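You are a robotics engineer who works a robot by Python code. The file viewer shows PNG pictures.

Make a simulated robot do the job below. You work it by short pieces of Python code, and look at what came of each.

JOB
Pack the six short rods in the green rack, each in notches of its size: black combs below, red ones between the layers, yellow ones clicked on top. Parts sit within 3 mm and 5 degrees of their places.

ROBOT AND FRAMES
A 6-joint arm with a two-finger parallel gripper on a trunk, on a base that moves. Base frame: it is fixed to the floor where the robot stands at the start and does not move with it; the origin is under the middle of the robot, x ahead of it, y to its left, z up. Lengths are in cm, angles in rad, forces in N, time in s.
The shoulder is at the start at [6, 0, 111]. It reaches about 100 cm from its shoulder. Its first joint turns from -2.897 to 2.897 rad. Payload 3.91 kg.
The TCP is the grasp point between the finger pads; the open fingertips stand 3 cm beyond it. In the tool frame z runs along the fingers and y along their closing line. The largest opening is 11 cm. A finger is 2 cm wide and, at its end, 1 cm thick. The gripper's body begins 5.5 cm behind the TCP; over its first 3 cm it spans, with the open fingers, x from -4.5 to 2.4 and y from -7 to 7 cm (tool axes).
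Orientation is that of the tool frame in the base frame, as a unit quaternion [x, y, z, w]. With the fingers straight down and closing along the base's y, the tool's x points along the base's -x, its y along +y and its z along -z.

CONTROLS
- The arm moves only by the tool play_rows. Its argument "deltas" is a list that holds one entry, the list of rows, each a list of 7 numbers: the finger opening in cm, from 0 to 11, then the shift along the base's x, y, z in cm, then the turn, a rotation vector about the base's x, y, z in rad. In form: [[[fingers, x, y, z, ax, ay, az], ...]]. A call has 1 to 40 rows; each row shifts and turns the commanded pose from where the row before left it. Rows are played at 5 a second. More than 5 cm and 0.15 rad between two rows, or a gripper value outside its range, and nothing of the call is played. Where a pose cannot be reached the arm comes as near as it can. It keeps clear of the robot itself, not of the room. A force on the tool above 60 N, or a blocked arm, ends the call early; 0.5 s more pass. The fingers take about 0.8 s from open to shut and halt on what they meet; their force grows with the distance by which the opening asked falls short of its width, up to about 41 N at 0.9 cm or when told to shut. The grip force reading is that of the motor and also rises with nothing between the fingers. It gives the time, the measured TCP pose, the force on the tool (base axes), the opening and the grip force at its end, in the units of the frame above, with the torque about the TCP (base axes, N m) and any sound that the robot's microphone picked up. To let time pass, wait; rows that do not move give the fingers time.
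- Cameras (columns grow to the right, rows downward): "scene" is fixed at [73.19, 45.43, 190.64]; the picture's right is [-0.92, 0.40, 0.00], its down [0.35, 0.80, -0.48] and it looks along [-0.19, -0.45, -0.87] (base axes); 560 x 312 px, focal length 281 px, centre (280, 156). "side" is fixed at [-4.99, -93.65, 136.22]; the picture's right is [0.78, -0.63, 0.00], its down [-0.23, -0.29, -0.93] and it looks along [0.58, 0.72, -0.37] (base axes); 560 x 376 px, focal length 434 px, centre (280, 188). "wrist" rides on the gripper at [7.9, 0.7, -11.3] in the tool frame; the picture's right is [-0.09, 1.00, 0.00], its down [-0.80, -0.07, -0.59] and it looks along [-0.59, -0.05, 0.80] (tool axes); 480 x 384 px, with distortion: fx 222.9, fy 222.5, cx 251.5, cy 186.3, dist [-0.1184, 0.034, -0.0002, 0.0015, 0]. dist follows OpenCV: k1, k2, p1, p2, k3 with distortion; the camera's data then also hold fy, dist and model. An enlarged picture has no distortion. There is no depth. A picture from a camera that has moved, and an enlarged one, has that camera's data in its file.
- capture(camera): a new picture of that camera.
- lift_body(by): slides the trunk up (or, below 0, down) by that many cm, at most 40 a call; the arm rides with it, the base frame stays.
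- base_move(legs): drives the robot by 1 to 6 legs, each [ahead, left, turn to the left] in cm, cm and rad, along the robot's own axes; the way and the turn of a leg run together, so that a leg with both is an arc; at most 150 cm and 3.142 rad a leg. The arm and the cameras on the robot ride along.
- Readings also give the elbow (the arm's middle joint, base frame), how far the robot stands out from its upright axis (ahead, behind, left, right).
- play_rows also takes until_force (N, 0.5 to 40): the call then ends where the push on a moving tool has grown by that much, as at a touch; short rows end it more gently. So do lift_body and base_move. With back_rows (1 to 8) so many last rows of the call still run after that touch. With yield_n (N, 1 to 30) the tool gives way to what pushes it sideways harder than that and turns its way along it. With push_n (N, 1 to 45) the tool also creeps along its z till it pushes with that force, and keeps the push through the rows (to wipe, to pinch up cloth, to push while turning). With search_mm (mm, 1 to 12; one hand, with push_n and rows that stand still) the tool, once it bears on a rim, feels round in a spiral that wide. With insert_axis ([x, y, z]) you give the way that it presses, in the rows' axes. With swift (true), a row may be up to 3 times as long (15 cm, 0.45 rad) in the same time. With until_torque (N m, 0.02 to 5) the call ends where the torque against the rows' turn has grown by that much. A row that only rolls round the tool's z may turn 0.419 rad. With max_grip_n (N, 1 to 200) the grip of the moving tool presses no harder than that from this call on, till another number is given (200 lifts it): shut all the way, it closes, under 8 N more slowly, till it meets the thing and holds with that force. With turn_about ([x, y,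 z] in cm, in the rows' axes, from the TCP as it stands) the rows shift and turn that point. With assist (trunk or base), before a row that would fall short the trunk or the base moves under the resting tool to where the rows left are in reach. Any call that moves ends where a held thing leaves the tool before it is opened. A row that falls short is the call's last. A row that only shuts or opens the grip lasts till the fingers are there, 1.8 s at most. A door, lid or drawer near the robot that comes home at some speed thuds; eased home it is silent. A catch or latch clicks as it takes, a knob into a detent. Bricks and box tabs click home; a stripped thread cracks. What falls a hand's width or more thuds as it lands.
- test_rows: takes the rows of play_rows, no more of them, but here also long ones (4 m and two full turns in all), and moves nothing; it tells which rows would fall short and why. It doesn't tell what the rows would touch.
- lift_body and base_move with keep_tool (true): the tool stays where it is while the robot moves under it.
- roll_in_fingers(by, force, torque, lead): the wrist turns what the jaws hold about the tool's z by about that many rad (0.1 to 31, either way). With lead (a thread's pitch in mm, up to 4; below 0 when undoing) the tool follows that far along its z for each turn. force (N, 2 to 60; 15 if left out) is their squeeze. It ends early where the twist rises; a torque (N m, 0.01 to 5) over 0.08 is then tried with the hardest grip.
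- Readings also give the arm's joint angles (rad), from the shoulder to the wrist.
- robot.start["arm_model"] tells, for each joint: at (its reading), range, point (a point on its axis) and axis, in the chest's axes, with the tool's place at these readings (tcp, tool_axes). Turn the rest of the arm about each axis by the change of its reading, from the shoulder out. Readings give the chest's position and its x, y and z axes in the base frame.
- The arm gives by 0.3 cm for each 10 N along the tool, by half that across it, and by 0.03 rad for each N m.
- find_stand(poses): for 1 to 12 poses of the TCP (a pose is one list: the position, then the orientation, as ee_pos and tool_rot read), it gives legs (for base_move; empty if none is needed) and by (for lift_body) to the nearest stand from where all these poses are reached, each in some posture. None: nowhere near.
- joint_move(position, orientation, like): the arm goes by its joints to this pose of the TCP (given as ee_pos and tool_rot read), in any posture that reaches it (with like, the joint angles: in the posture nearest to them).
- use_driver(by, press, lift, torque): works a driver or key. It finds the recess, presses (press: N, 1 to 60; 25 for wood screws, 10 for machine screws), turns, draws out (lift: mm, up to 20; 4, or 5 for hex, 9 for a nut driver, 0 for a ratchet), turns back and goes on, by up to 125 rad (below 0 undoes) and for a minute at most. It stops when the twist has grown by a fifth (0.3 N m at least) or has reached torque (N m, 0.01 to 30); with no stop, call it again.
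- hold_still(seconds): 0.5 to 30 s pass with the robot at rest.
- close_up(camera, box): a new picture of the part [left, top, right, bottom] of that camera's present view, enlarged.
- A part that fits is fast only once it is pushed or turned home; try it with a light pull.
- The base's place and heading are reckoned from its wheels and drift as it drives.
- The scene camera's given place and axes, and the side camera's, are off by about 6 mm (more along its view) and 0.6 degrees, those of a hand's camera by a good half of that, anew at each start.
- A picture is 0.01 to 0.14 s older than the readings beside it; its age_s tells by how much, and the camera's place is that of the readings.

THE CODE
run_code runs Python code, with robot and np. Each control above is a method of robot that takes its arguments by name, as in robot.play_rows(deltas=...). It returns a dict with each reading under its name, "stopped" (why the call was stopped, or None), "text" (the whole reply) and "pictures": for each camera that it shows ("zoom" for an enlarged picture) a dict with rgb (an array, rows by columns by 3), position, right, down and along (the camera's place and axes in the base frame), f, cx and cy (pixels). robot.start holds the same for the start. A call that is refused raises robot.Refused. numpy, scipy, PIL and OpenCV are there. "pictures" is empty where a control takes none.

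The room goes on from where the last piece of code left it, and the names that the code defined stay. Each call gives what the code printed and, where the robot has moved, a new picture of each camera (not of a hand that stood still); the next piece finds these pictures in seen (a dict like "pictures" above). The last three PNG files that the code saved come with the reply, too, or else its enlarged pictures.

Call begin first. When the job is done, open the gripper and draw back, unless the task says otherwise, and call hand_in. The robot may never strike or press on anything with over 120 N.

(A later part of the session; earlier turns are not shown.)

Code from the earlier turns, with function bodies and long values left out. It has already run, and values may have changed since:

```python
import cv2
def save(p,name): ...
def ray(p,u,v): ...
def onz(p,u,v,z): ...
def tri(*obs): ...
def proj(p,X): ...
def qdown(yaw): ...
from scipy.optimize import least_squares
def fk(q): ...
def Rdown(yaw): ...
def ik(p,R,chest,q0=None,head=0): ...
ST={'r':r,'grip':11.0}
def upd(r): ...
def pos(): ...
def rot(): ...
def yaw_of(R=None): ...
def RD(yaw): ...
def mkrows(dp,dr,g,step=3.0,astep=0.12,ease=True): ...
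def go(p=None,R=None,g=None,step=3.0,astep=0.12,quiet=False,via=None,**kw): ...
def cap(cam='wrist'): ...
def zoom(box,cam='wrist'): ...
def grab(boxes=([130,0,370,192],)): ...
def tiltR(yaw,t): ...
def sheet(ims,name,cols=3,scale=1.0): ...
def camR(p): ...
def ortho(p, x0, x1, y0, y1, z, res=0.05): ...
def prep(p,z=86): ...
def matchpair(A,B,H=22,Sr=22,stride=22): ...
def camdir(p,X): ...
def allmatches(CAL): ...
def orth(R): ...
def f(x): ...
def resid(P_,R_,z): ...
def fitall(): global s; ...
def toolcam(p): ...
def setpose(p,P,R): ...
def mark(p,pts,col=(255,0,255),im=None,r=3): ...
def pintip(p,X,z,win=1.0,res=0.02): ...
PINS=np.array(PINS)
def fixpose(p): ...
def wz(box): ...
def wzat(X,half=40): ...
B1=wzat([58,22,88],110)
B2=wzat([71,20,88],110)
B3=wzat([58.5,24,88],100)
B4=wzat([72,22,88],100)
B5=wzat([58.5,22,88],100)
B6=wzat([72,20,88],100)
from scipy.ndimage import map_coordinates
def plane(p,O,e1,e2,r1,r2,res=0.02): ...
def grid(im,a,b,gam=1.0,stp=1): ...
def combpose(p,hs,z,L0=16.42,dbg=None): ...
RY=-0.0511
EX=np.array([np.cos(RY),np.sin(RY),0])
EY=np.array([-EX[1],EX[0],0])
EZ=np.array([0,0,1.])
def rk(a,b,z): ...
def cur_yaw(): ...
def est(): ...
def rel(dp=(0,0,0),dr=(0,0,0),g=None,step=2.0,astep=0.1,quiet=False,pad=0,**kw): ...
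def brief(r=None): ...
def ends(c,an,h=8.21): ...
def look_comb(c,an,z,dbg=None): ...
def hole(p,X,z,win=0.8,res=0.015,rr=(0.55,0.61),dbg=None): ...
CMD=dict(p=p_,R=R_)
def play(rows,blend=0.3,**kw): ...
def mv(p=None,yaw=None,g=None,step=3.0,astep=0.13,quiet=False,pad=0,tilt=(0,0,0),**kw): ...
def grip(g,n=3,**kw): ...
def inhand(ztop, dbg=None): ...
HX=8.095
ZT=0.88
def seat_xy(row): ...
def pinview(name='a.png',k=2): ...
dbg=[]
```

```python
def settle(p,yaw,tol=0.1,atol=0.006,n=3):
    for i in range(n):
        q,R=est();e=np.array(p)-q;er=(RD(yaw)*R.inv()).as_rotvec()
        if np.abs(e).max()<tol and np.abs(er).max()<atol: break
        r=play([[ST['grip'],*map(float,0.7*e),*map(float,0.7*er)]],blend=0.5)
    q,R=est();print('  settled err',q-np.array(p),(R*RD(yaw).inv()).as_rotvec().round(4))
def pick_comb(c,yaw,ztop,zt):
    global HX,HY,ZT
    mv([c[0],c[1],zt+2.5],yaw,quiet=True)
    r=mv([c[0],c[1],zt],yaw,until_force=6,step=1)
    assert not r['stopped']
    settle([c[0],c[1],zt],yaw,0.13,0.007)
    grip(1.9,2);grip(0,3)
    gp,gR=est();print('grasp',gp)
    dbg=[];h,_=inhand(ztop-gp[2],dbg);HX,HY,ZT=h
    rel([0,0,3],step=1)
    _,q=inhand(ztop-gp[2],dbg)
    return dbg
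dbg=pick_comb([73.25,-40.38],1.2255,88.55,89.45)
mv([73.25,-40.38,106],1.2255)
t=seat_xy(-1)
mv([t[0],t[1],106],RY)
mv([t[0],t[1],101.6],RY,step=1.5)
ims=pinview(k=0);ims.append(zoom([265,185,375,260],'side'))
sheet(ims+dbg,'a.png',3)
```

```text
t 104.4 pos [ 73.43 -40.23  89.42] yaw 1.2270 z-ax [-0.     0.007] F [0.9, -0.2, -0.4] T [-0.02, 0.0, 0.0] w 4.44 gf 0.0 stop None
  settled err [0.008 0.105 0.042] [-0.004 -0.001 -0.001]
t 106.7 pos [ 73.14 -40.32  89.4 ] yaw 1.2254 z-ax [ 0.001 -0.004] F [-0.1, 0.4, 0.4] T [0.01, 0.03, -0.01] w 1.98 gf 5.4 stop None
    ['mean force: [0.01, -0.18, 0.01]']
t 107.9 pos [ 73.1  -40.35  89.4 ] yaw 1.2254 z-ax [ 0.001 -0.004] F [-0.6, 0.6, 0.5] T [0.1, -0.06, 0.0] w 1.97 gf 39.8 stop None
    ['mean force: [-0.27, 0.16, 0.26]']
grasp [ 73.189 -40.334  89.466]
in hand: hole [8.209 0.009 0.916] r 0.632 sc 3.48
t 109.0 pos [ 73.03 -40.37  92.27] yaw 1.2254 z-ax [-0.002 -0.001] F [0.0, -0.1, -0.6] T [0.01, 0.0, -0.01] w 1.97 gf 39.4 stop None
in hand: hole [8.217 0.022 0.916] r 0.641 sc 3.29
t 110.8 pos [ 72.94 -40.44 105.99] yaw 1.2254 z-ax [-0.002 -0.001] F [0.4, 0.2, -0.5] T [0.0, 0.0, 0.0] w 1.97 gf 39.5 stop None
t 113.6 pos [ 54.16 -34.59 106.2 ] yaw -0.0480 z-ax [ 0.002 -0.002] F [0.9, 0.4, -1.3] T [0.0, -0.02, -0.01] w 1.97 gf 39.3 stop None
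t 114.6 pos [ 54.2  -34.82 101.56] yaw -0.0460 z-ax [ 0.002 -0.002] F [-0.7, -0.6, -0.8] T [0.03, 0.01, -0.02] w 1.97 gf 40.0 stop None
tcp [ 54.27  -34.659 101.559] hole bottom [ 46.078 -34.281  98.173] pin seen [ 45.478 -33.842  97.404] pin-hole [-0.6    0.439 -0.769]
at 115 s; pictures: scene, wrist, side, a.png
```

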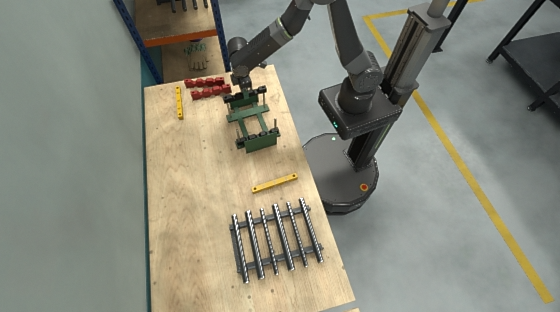

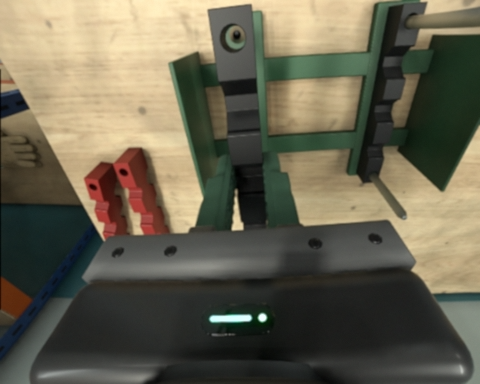

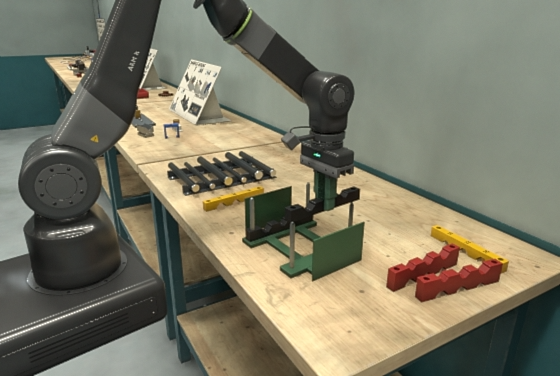

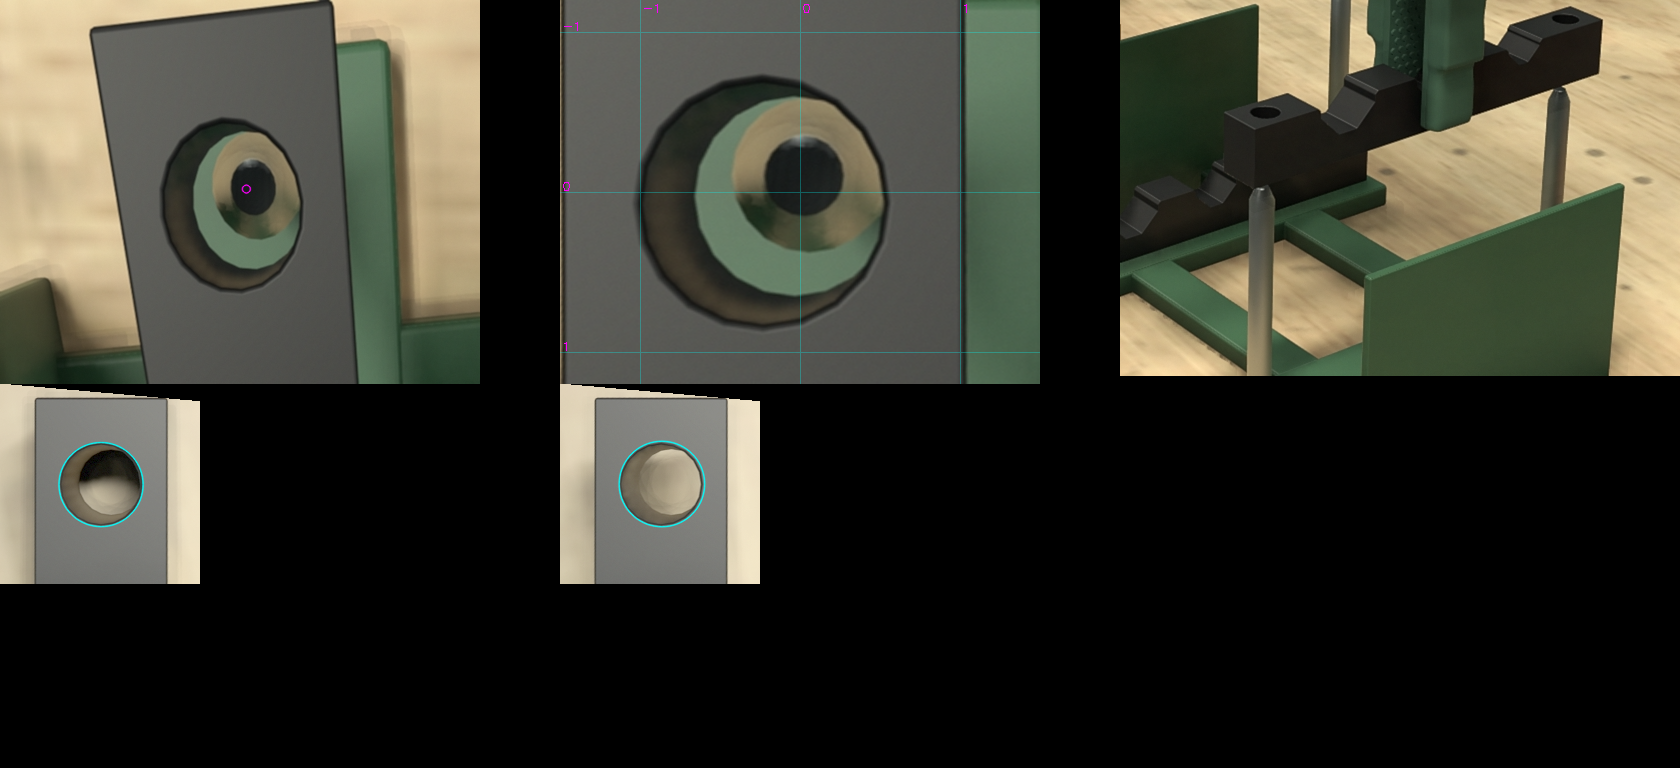

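```python
rel(-0.08*EX+np.array([0,0,-0.3]),quiet=True)
r=rel([0,0,-2.6],step=0.5,until_force=8,pad=2)
ims=pinview(k=0)
if not r['stopped']:
    r=rel([0,0,91.4-CMD['p'][2]],step=0.5,until_force=8,pad=2)
    if not r['stopped']: r=rel([0,0,-1.4],step=0.15,until_force=4)
print(est()[0])
ims.append(zoom([265,205,375,285],'side'))
sheet(ims,'a.png',3)
```

```text
t 117.1 pos [ 53.97 -34.72  98.74] yaw -0.0460 z-ax [ 0.002 -0.002] F [0.5, -0.6, -1.7] T [0.0, 0.02, 0.01] w 1.97 gf 39.6 stop None
    ['mean force: [0.02, 0.27, -0.59]']
tcp [ 54.019 -34.605  98.788] hole bottom [ 45.827 -34.229  95.403] pin seen [ 45.908 -34.252  97.404] pin-hole [ 0.08  -0.023  2.001]
t 120.9 pos [ 54.28 -34.82  91.32] yaw -0.0480 z-ax [ 0.002 -0.002] F [-0.5, -0.4, -1.0] T [0.02, 0.0, -0.02] w 1.97 gf 39.5 stop None
    ['mean force: [-0.16, 0.06, -0.62]']
t 123.2 pos [ 54.18 -34.82  90.63] yaw -0.0460 z-ax [-0.    -0.002] F [-0.1, 1.0, 0.2] T [0.05, 0.07, -0.01] w 1.97 gf 40.1 stop stopped in row 9: the force on the tool changed by as much as was asked; the commanded pose now lies on the row's line, as far along as the tool got
    ["stopped in row 9: the force on the tool changed by as much as was asked; the commanded pose now lies on the row's line, as far along as the tool got"]
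[ 54.24  -34.79   90.626]
at 123 s; pictures: scene, wrist, side, a.png
```

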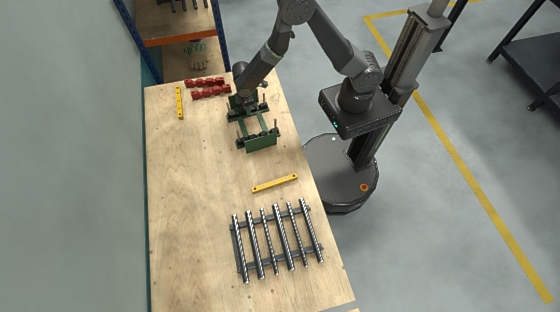

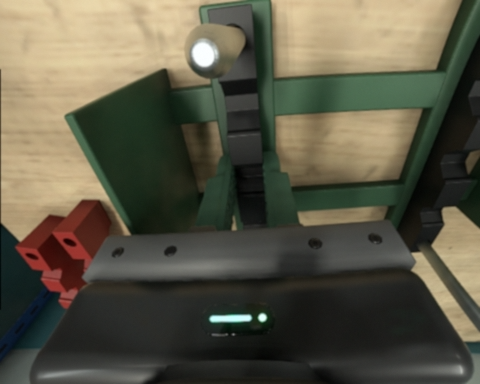

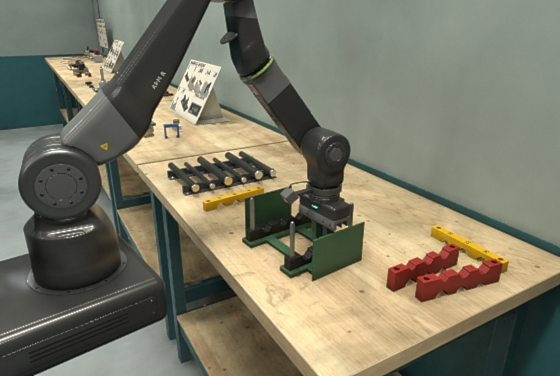

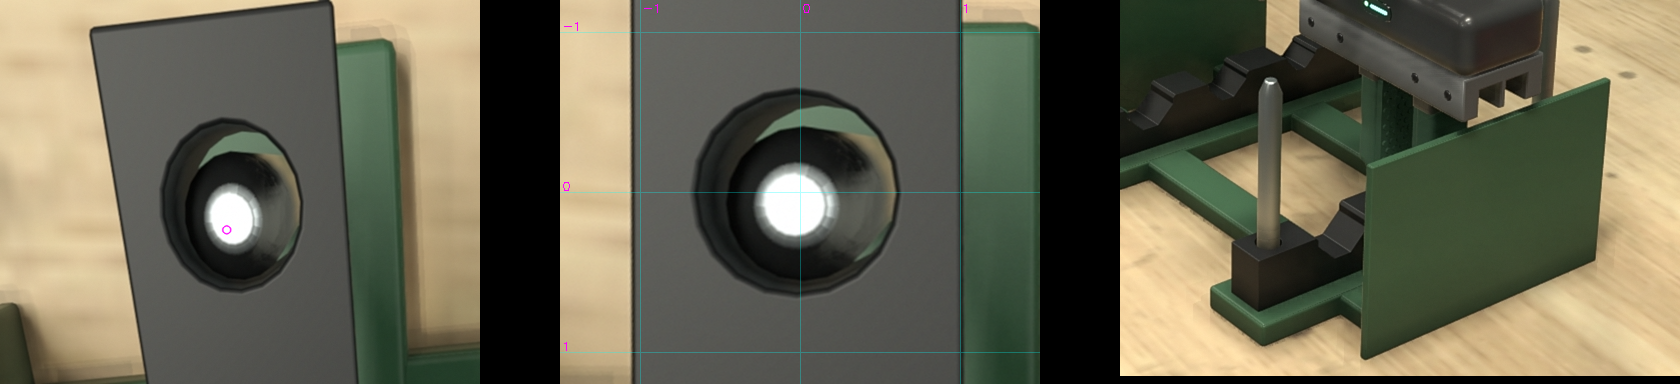

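```python
grip(3.6,3)
rel([0,0,14],step=2.5)
mv([53,-27,108],RY,g=5)
p=wz([120,0,380,208])
im,a,b=plane(p,rk(0,0,89.7),EY,EX,(-14,14),(-10.5,10.5),0.03);save(grid(im,a,b,0.7),'a.png')
HYW=-0.154;HXv=np.array([np.cos(HYW),np.sin(HYW),0]);HYv=np.array([-HXv[1],HXv[0],0]);HO=np.array([64.6,23.7,0])
ims=[]
for p in (B3,B4,B5,B6):
    im,a,b=plane(p,HO+88.7*EZ,HXv,HYv,(-16,16),(14,-14),0.045);ims.append(grid(im,a,b,0.8,2))
sheet(ims,'b.png',2)
```

```text
t 124.3 pos [ 54.23 -34.85  90.64] yaw -0.0460 z-ax [-0.    -0.002] F [0.4, 0.7, 0.4] T [0.04, 0.0, 0.01] w 3.57 gf 0.0 stop None
    ['mean force: [-0.13, 0.2, 0.46]']
t 126.5 pos [ 54.01 -34.94 104.51] yaw -0.0460 z-ax [-0.    -0.002] F [0.3, -0.3, 0.2] T [0.0, 0.01, -0.02] w 3.57 gf 0.0 stop None
t 127.7 pos [ 53.   -27.03 107.93] yaw -0.0540 z-ax [-0.002 -0.002] F [0.1, -0.4, 0.4] T [-0.01, 0.01, 0.01] w 4.96 gf 0.0 stop None
at 128 s; pictures: scene, wrist, side, a.png, b.png
```

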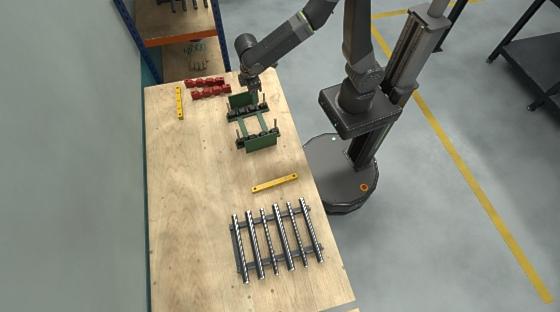

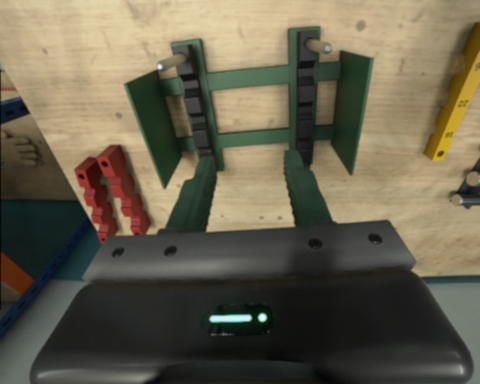

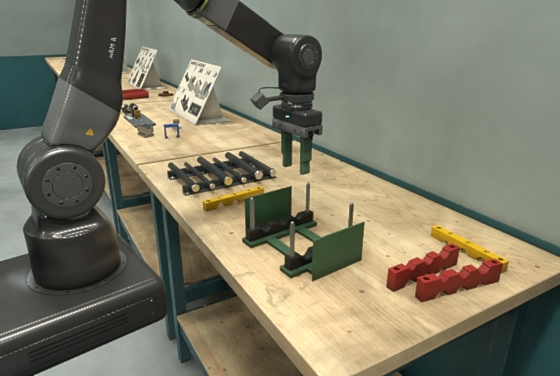

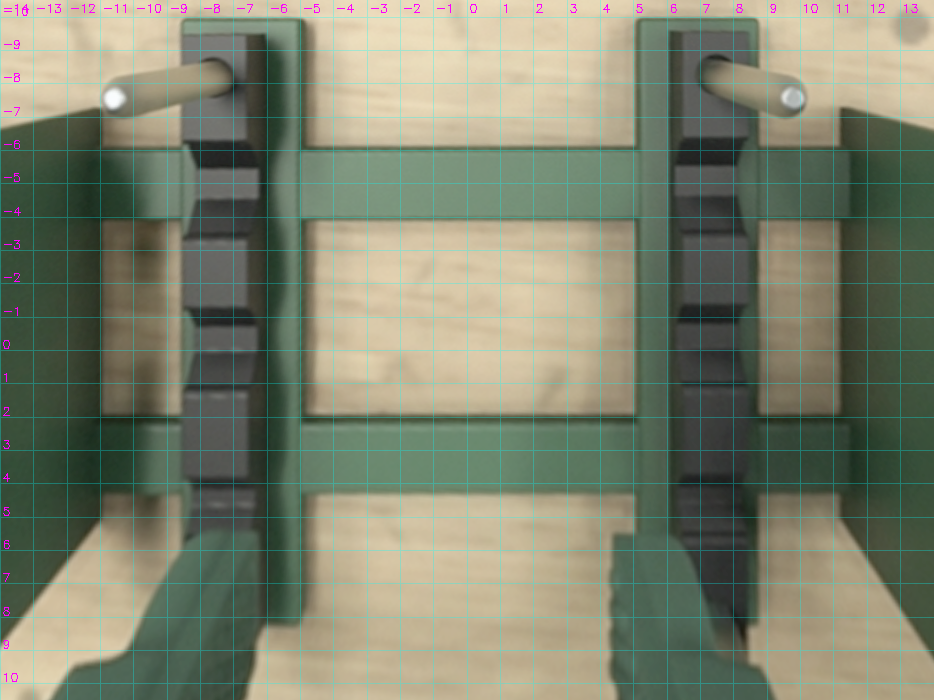

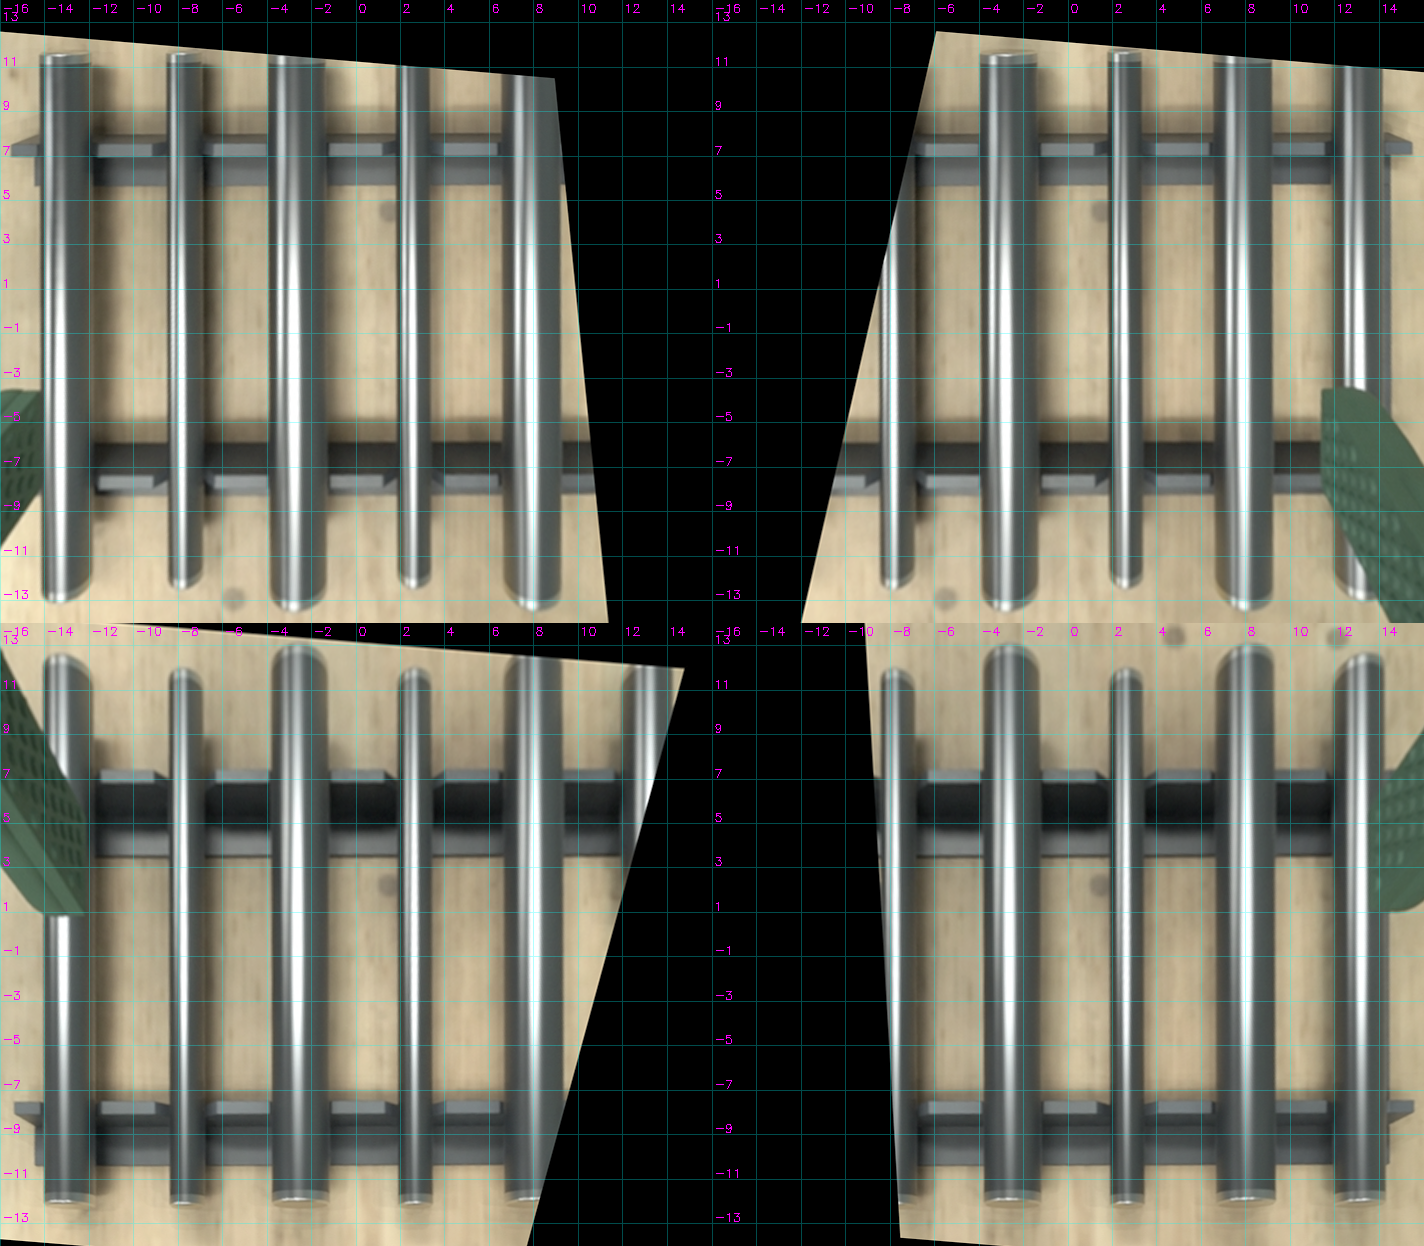

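```python
def cyl_sil(p,c,yaw,L,r,pitch=0,ns=24,ne=9):
    # points on the outline of a lying cylinder; axis u = (-sin,cos)
    u=np.array([-np.sin(yaw)*np.cos(pitch),np.cos(yaw)*np.cos(pitch),np.sin(pitch)]);c=np.array(c);o=np.array(p['position'])
    w=o-c;s0=w@u;wp=w-s0*u;d=np.linalg.norm(wp);e1=wp/d;e2=np.cross(u,e1)
    al=np.arccos(r/d);P=[];Nn=[];kind=[]
    for sg in(-1,1):
        n=np.cos(al)*e1+sg*np.sin(al)*e2
        for s in np.linspace(-L/2+0.8,L/2-0.8,ns): P.append(c+s*u+r*n);Nn.append(sg*e2);kind.append(0)
    for sg in(-1,1):
        back=sg*s0>L/2
        for a in np.linspace(-0.9,0.9,ne):
            n=(-1 if back else 1)*np.cos(a)*e1+np.sin(a)*e2
            P.append(c+sg*L/2*u+r*n);Nn.append(sg*u);kind.append(sg)
    return np.array(P),np.array(Nn),np.array(kind)
def edgefind(p,P,Nn,rng):
    if '_f' not in p:
        f=cv2.GaussianBlur(p['rgb'].astype(np.float32),(0,0),0.6);p['_f']=f
    f=p['_f'];ts=np.arange(-rng-0.1,rng+0.1,0.02);out=[];h,w=f.shape[:2]
    for X,n in zip(P,Nn):
        uv=proj(p,X+ts[:,None]*n)
        if uv.min()<1 or uv[:,0].max()>w-2 or uv[:,1].max()>h-2: out.append(None);continue
        c=np.stack([map_coordinates(f[...,k],[uv[:,1],uv[:,0]],order=1) for k in range(3)],1)
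        v=c[:,0]-c[:,2];g=v[8:]-v[:-8];k=g.argmax()
        ok=g[k]>10 and c[-1,0]>c[-1,1] and v[-1]>20
        out.append(uv[k+4] if ok else None)
    return out
def fitrod(views,c,yaw,L,r,fix=(),dbg=None,rngs=(0.5,0.25,0.15)):
    x=np.array([*c,yaw,L,r],float);x0=x.copy()
    for rng in rngs:
        E=[]
        for p in views:
            P,Nn,kd=cyl_sil(p,x[:3],*x[3:]);E.append(edgefind(p,P,Nn,rng))
        def f(x):
            res=[]
            for p,e in zip(views,E):
                P,Nn,kd=cyl_sil(p,x[:3],*x[3:]);a=proj(p,P);b=proj(p,P+0.1*Nn)-a
                for i,q in enumerate(e):
                    if q is not None: res.append((q-a[i])@b[i]/(b[i]@b[i])*0.1)
            return np.r_[res,[(x[k]-x0[k])*100 for k in fix],(x-x0)*0.01]
        s=least_squares(f,x,loss='soft_l1',f_scale=0.04);x=s.x
    if dbg is not None:
        for p in views: dbg.append(mark(p,cyl_sil(p,x[:3],*x[3:])[0],r=1))
    return x,float(np.median(np.abs(s.fun))),len(s.fun)
RODS=[]
for a,r_,z in [(-13.05,1.1,89.0),(-7.75,0.8,88.5),(-2.6,1.3,89.2),(2.6,0.8,88.5),(7.85,1.3,89.2),(13.1,1.1,89.0)]:
    c=HO+a*HXv-0.22*HYv+z*EZ
    x,e,n=fitrod([B1,B2,B3,B4,B5,B6],c,HYW,23.9,r_)
    print(x,'holder',((x[:3]-HO)@HXv).round(3),((x[:3]-HO)@HYv).round(3),round(e,3),n);RODS.append(x)
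ims=[]
for p in (B3,B4,B5,B6):
    im=None
    for x in RODS: im=mark(p,cyl_sil(p,x[:3],*x[3:])[0],r=1,im=im)
    ims.append(im)
sheet(ims,'a.png',2,1.5)
```

```text
[51.797 25.453 89.01  -0.149 23.556  0.996] holder -12.921 -0.231 0.025 99
[56.914 24.658 88.504 -0.153 23.571  0.73 ] holder -7.742 -0.232 0.027 156
[62.052 23.894 89.329 -0.151 23.415  1.231] holder -2.548 -0.199 0.032 244
[67.158 23.083 88.498 -0.15  23.548  0.741] holder 2.623 -0.217 0.031 283
[72.23  22.261 89.34  -0.15  23.26   1.248] holder 7.761 -0.251 0.028 238
[77.449 21.451 89.029 -0.15  23.342  1.111] holder 13.042 -0.251 0.028 95
at 128 s; pictures: a.png
```

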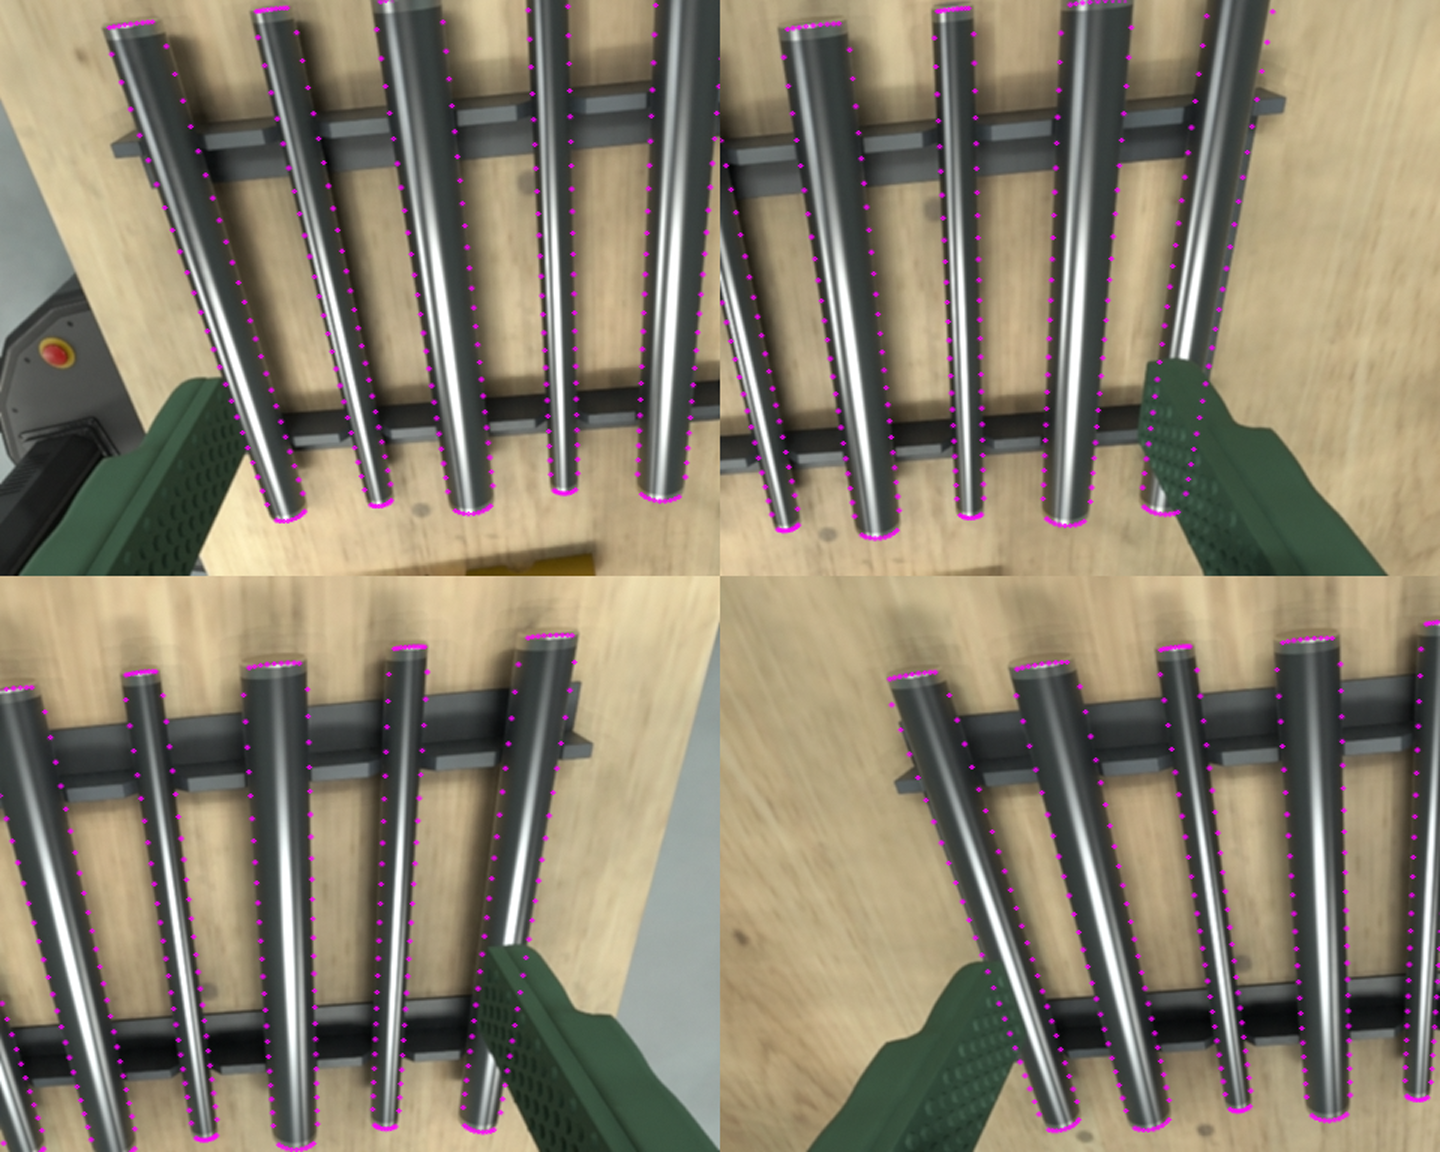

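```python
HYW=-0.151;HXv=np.array([np.cos(HYW),np.sin(HYW),0]);HYv=np.array([-HXv[1],HXv[0],0])
c0=(RODS[2][:3]+RODS[3][:3]+RODS[1][:3]+RODS[4][:3])/4;c0[2]=0
RD_=[2.2,1.6,2.6,1.6,2.6,2.2];RZ={1.6:88.5,2.2:88.95,2.6:89.25}
RP=[c0+(i-2.5)*5.19*HXv+RZ[RD_[i]]*EZ for i in range(6)]
print(np.array(RP)-np.array(RODS)[:,:3])
HOLD={}
def pick_rod(i,yaw=HYW-np.pi/2):
    d=RD_[i];c=RP[i];zt=c[2]+1.9
    mv([c[0],c[1],105],yaw,g=d+1.5,quiet=True)
    mv([c[0],c[1],zt+3.5],yaw,quiet=True)
    r=mv([c[0],c[1],zt],yaw,until_force=6,step=1)
    assert not r['stopped']
    settle([c[0],c[1],zt],yaw,0.1,0.006)
    grip(d-0.1,2);grip(0,3)
    gp,gR=est();HOLD['off']=gR.inv().apply(c-gp);HOLD['d']=d
    print('grasp',gp,'rod in tool',HOLD['off'])
    a=cap()
    rel([0,0,2.5],step=0.7,pad=3)
    return [a,cap()]
mv([58,0,108],-1.0,quiet=True)
ims=pick_rod(2)
sheet(ims+[zoom([155,115,295,215],'side')],'a.png',3)
```

```text
[[-0.035 -0.028 -0.06 ]
 [-0.022 -0.013 -0.004]
 [-0.029 -0.03  -0.079]
 [-0.004  0.001  0.002]
 [ 0.055  0.042 -0.09 ]
 [-0.033  0.071 -0.079]]
t 137.0 pos [62.   23.84 91.19] yaw -1.7237 z-ax [0. 0.] F [-0.1, -0.6, -0.5] T [0.0, 0.0, 0.0] w 4.05 gf 0.1 stop None
  settled err [0.077 0.044 0.022] [-0.    -0.002 -0.002]
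t 137.8 pos [61.99 23.86 91.19] yaw -1.7237 z-ax [-0.002 -0.001] F [-2.1, 0.2, 0.3] T [-0.04, 0.04, 0.05] w 2.6 gf 5.5 stop None
    ['mean force: [-0.92, 0.35, -0.28]']
t 139.0 pos [61.99 23.87 91.19] yaw -1.7209 z-ax [-0.004 -0.001] F [-1.5, 3.2, 0.2] T [0.03, 0.02, -0.02] w 2.55 gf 38.9 stop None
    ['mean force: [-1.75, 1.77, 0.16]']
grasp [62.08  23.9   91.225] rod in tool [-0.039 -0.045  1.975]
t 140.7 pos [62.08 23.93 93.52] yaw -1.7209 z-ax [-0.004 -0.001] F [0.5, 0.7, -10.1] T [0.01, -0.01, -0.01] w 2.55 gf 39.3 stop None
    ['mean force: [0.06, 0.21, -9.79]']
at 141 s; pictures: scene, wrist, side, a.png
```

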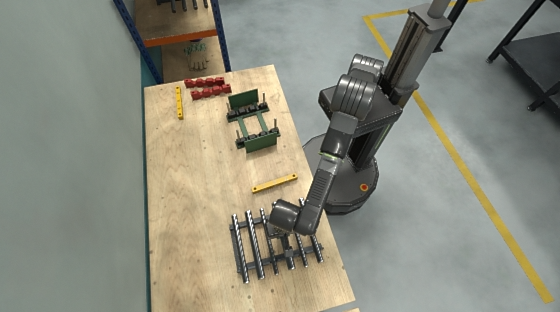

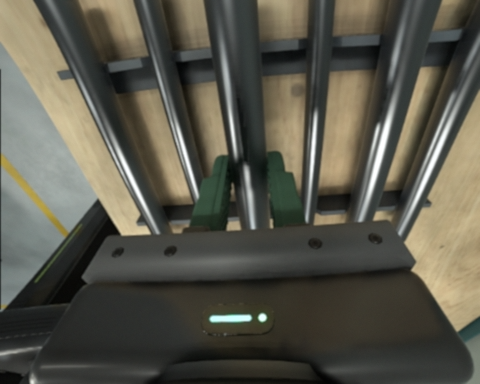

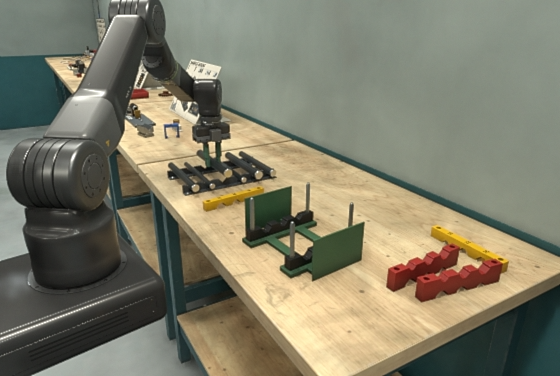

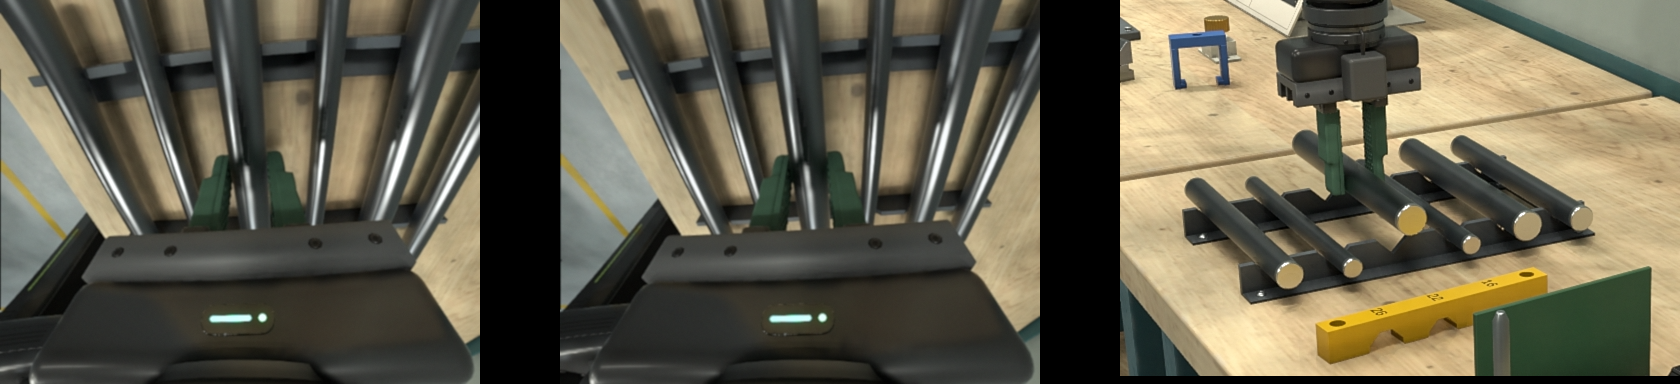

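```python
RYAW=RY-np.pi/2
def rod_target(a,zc):
    return rk(a,0,zc)-RD(RYAW).apply(HOLD['off']*[1,0,1])
def over_rack(a):
    q=CMD['p'];mv([q[0],q[1],105],step=2,quiet=True)
    t=rod_target(a,89.75)
    mv([t[0],t[1],105],RYAW,step=2.5,quiet=True)
    mv([t[0],t[1],99.5],RYAW,step=1.5,pad=2)
    settle([t[0],t[1],99.5],RYAW,0.1,0.006)
over_rack(-4.8)
sheet([cap(),zoom([235,160,385,280],'side'),zoom([210,80,300,160],'scene')],'a.png',3)
```

```text
t 149.6 pos [ 49.66 -27.06  99.43] yaw -1.6245 z-ax [-0.003  0.   ] F [0.1, -0.3, -8.9] T [0.01, 0.01, 0.0] w 2.55 gf 39.6 stop None
    ['mean force: [0.21, 0.18, -10.22]']
  settled err [-0.049 -0.04  -0.086] [ 0.     0.003 -0.002]
at 150 s; pictures: scene, wrist, side, a.png
```

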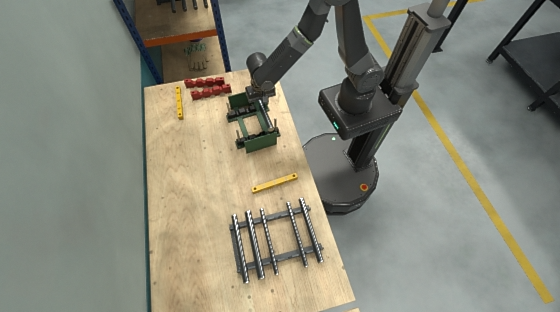

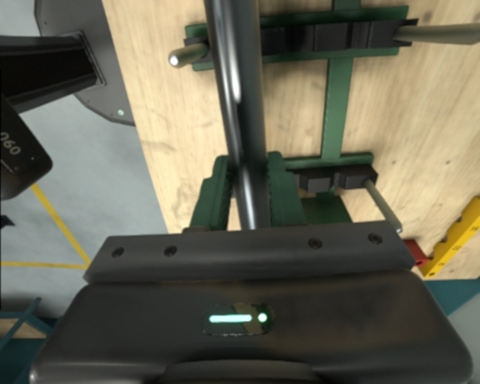

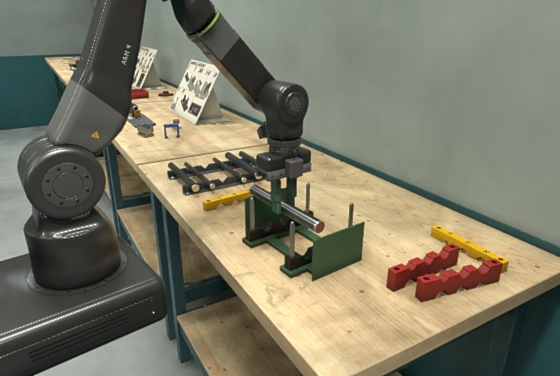

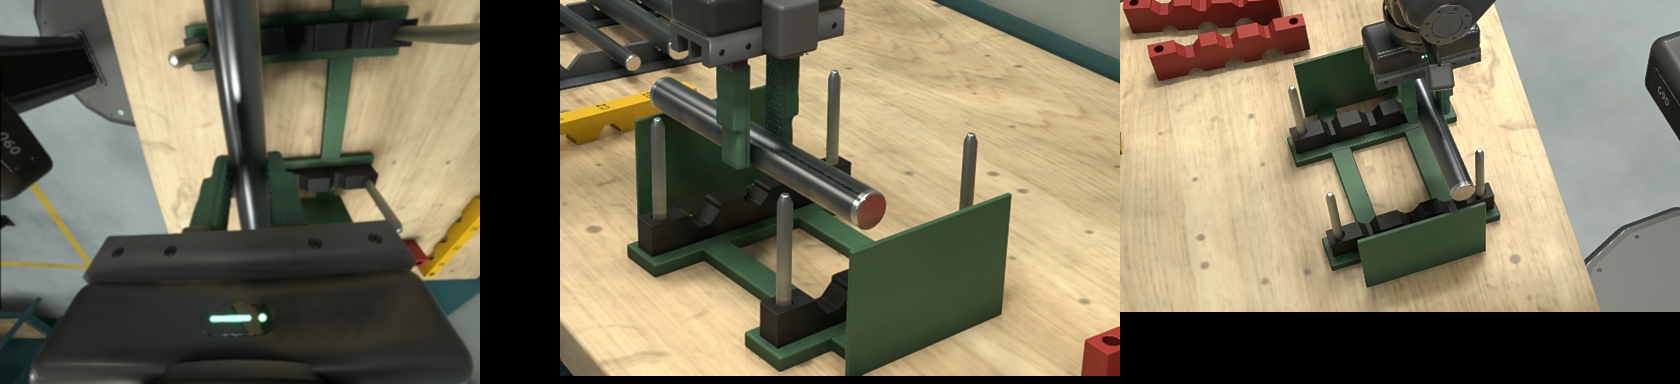

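```python
def pincheck(ks):
    for k in ks:
        p=wzat(PINS[k],30);X=pintip(p,PINS[k],PINS[k][2],win=0.7,res=0.01)
        print('pin',k,None if X is None else ((X-PINS[k])@EX,(X-PINS[k])@EY))
pincheck([2])
def lower_rod(a,zc,w):
    t=rod_target(a,zc)
    r=mv([t[0],t[1],t[2]+1.0],RYAW,step=0.5,until_force=4,pad=2)
    assert not r['stopped']
    settle([t[0],t[1],t[2]+1.0],RYAW,0.08,0.006)
    r=rel([0,0,-1.8],step=0.15,until_force=w)
    q,R=est();c=q+R.apply(HOLD['off']);print('rod centre in rack',(c-rk(0,0,0))@EX,(c-rk(0,0,0))@EY,c[2])
    brief(upd(robot.hold_still(seconds=0.6)))
lower_rod(-4.8,89.75,6)
sheet([cap(),zoom([235,160,385,280],'side'),zoom([210,80,300,160],'scene')],'a.png',3)
```

```text
pin 2 (np.float64(-0.018952338299560077), np.float64(-0.02099544886348316))
t 153.2 pos [ 49.81 -27.09  92.68] yaw -1.6260 z-ax [0.003 0.003] F [0.1, -0.6, -9.9] T [-0.01, 0.01, 0.01] w 2.55 gf 39.5 stop None
    ['mean force: [-0.07, -0.22, -9.72]']
  settled err [ 0.033 -0.047  0.019] [ 0.003 -0.002 -0.003]
t 155.6 pos [ 49.61 -27.01  91.92] yaw -1.6217 z-ax [ 0.001 -0.001] F [-1.7, -0.2, -7.8] T [-0.11, 0.03, 0.0] w 2.55 gf 39.5 stop stopped in row 9: the force on the tool changed by as much as was asked; the commanded pose now lies on the row's line, as far along as the tool got
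    ["stopped in row 9: the force on the tool changed by as much as was asked; the commanded pose now lies on the row's line, as far along as the tool got"]
rod centre in rack -4.896198749187052 -0.048456504647802726 89.93226203257822
t 156.2 pos [ 49.64 -27.01  91.92] yaw -1.6217 z-ax [ 0.001 -0.001] F [-0.4, -1.7, -8.1] T [-0.11, 0.02, -0.06] w 2.55 gf 39.5 stop None
    ['mean force: [-0.61, 0.09, -8.49]']
at 156 s; pictures: scene, wrist, side, a.png
```

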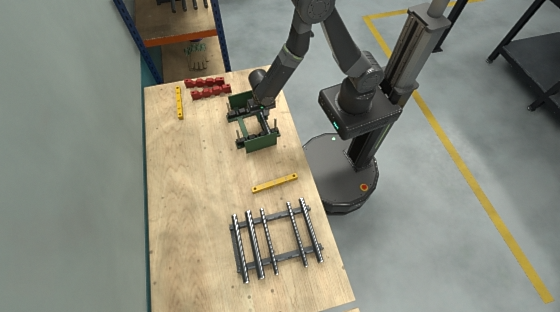

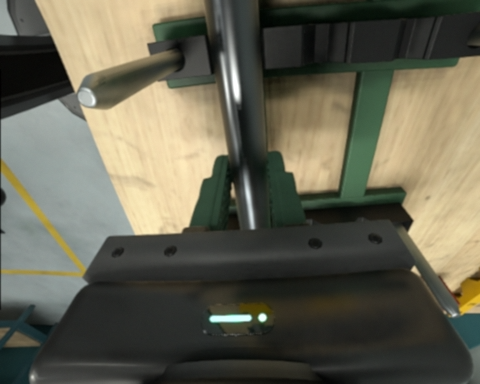

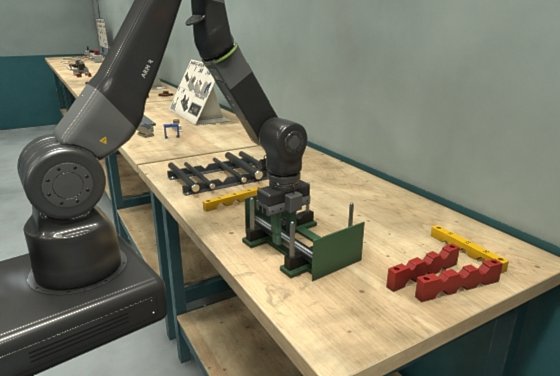

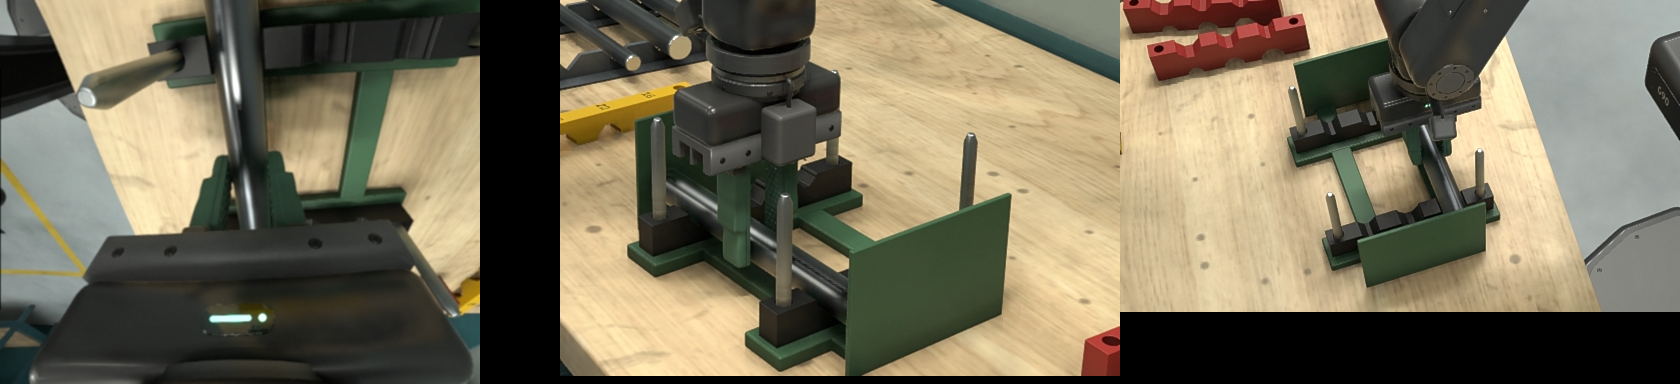

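```python
def finish_rod(dz=0.25):
    r=rel([0,0,-dz],step=0.1,pad=3,blend=0)
    q,R=est();c=q+R.apply(HOLD['off']);print('rod centre in rack',(c-rk(0,0,0))@EX,(c-rk(0,0,0))@EY,c[2])
    grip(HOLD['d']+0.9,3)
    CMD['p'],CMD['R']=est()
    rel([0,0,3],step=1,quiet=True);rel([0,0,105-CMD['p'][2]],step=2.5)
finish_rod()
def rack_views(z=110):
    V=[]
    mv(rk(0,7,z),RYAW,g=11,quiet=True);V.append(wz([140,0,360,176]))
    mv(rk(0,-6,z),RYAW,quiet=True);V.append(wz([140,0,360,176]))
    return V
mv(rk(-3,7,108),RYAW,g=11,quiet=True);V1=wzat(rk(-4.8,11,90),45);V1b=wzat(rk(-4.8,-11,90),45)
mv(rk(-3,-12,108),RYAW,quiet=True);V2=wzat(rk(-4.8,-11,90),45)
ims=[]
for p,y in ((V1,12),(V1b,-12),(V2,-12)):
    im=mark(p,cyl_sil(p,rk(-4.8,0,89.75),RY,23.65,1.3)[0],r=1)
    im=mark(p,[rk(x,sg*12.5,95.2) for x in np.arange(-7,7.1,1) for sg in(-1,1)],r=1,im=im,col=(255,255,0))
    ims.append(im)
sheet(ims,'a.png',3)
```

```text
t 157.6 pos [ 49.71 -27.11  91.91] yaw -1.6217 z-ax [ 0.001 -0.001] F [-1.2, -1.2, -6.2] T [0.15, 0.03, 0.04] w 2.55 gf 39.6 stop None
    ['mean force: [-1.29, 0.26, -4.29]']
rod centre in rack -4.7570458257656165 -0.12029859459265314 89.91823539702762
t 159.2 pos [ 49.74 -27.08  91.86] yaw -1.6217 z-ax [ 0.001 -0.001] F [-0.4, 0.2, 0.4] T [-0.02, -0.01, 0.03] w 3.46 gf 0.1 stop None
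    ['mean force: [0.05, 0.0, -1.37]']
t 162.0 pos [ 49.77 -26.97 104.64] yaw -1.6217 z-ax [ 0.001 -0.001] F [-0.4, -0.1, -0.3] T [-0.01, -0.02, -0.02] w 3.46 gf 0.0 stop None
at 165 s; pictures: scene, wrist, side, a.png
```

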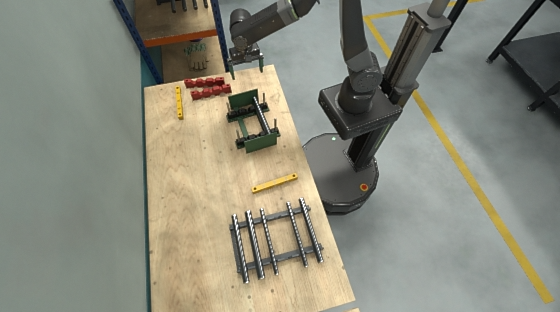

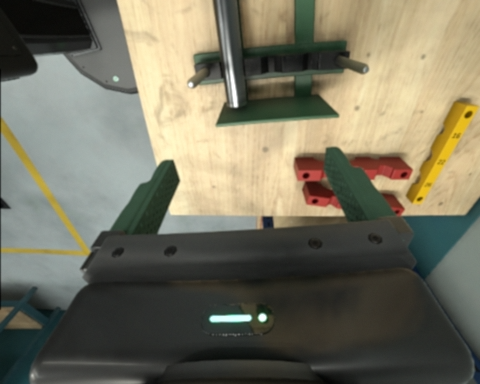

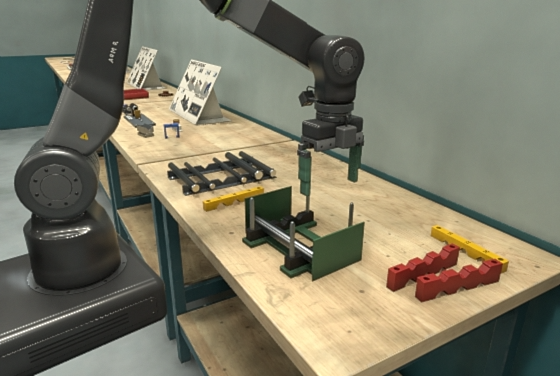

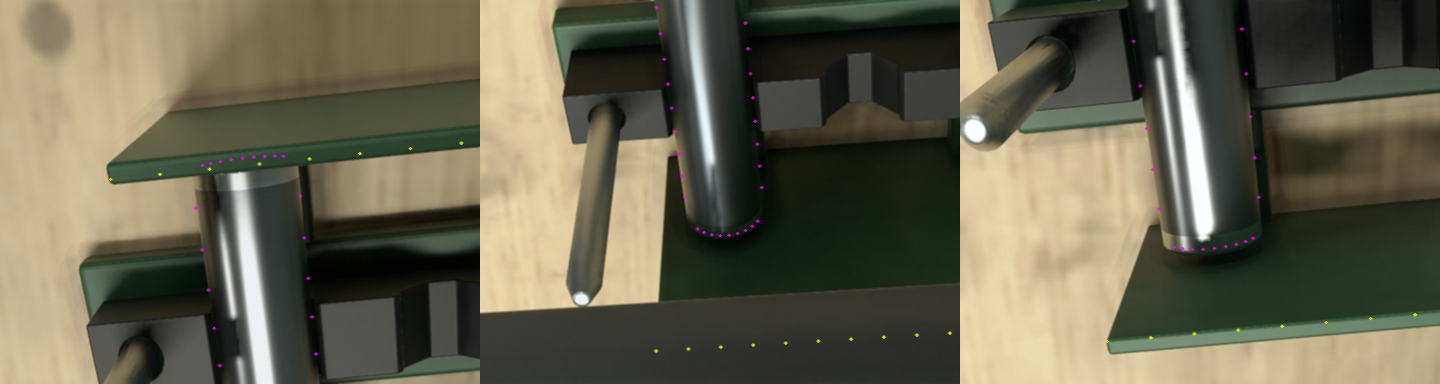

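```python
mv([54,0,108],RYAW,quiet=True)
ims=pick_rod(0)
sheet(ims+[zoom([155,115,295,215],'side')],'a.png',3)
```

```text
t 175.1 pos [51.58 25.2  90.66] yaw -1.7237 z-ax [ 0.005 -0.003] F [0.2, -0.2, 0.1] T [0.01, 0.01, -0.03] w 3.7 gf 0.0 stop None
  settled err [-0.139 -0.091 -0.038] [ 0.001 -0.001  0.004]
t 177.5 pos [51.79 25.3  90.72] yaw -1.7209 z-ax [0.002 0.001] F [1.8, -0.2, -0.1] T [0.02, -0.05, -0.03] w 2.18 gf 3.0 stop None
    ['mean force: [1.04, -0.1, 0.12]']
t 178.5 pos [51.78 25.3  90.72] yaw -1.7209 z-ax [ 0.003 -0.   ] F [2.8, 1.4, -0.6] T [-0.01, -0.07, -0.03] w 2.14 gf 38.6 stop None
    ['mean force: [2.85, 0.84, 0.16]']
grasp [51.791 25.416 90.803] rod in tool [ 0.005 -0.035  1.853]
t 180.2 pos [51.77 25.26 93.26] yaw -1.7209 z-ax [ 0.001 -0.002] F [0.2, 0.0, -6.4] T [0.0, -0.04, 0.03] w 2.14 gf 39.3 stop None
    ['mean force: [0.12, 0.02, -6.77]']
at 180 s; pictures: scene, wrist, side, a.png
```

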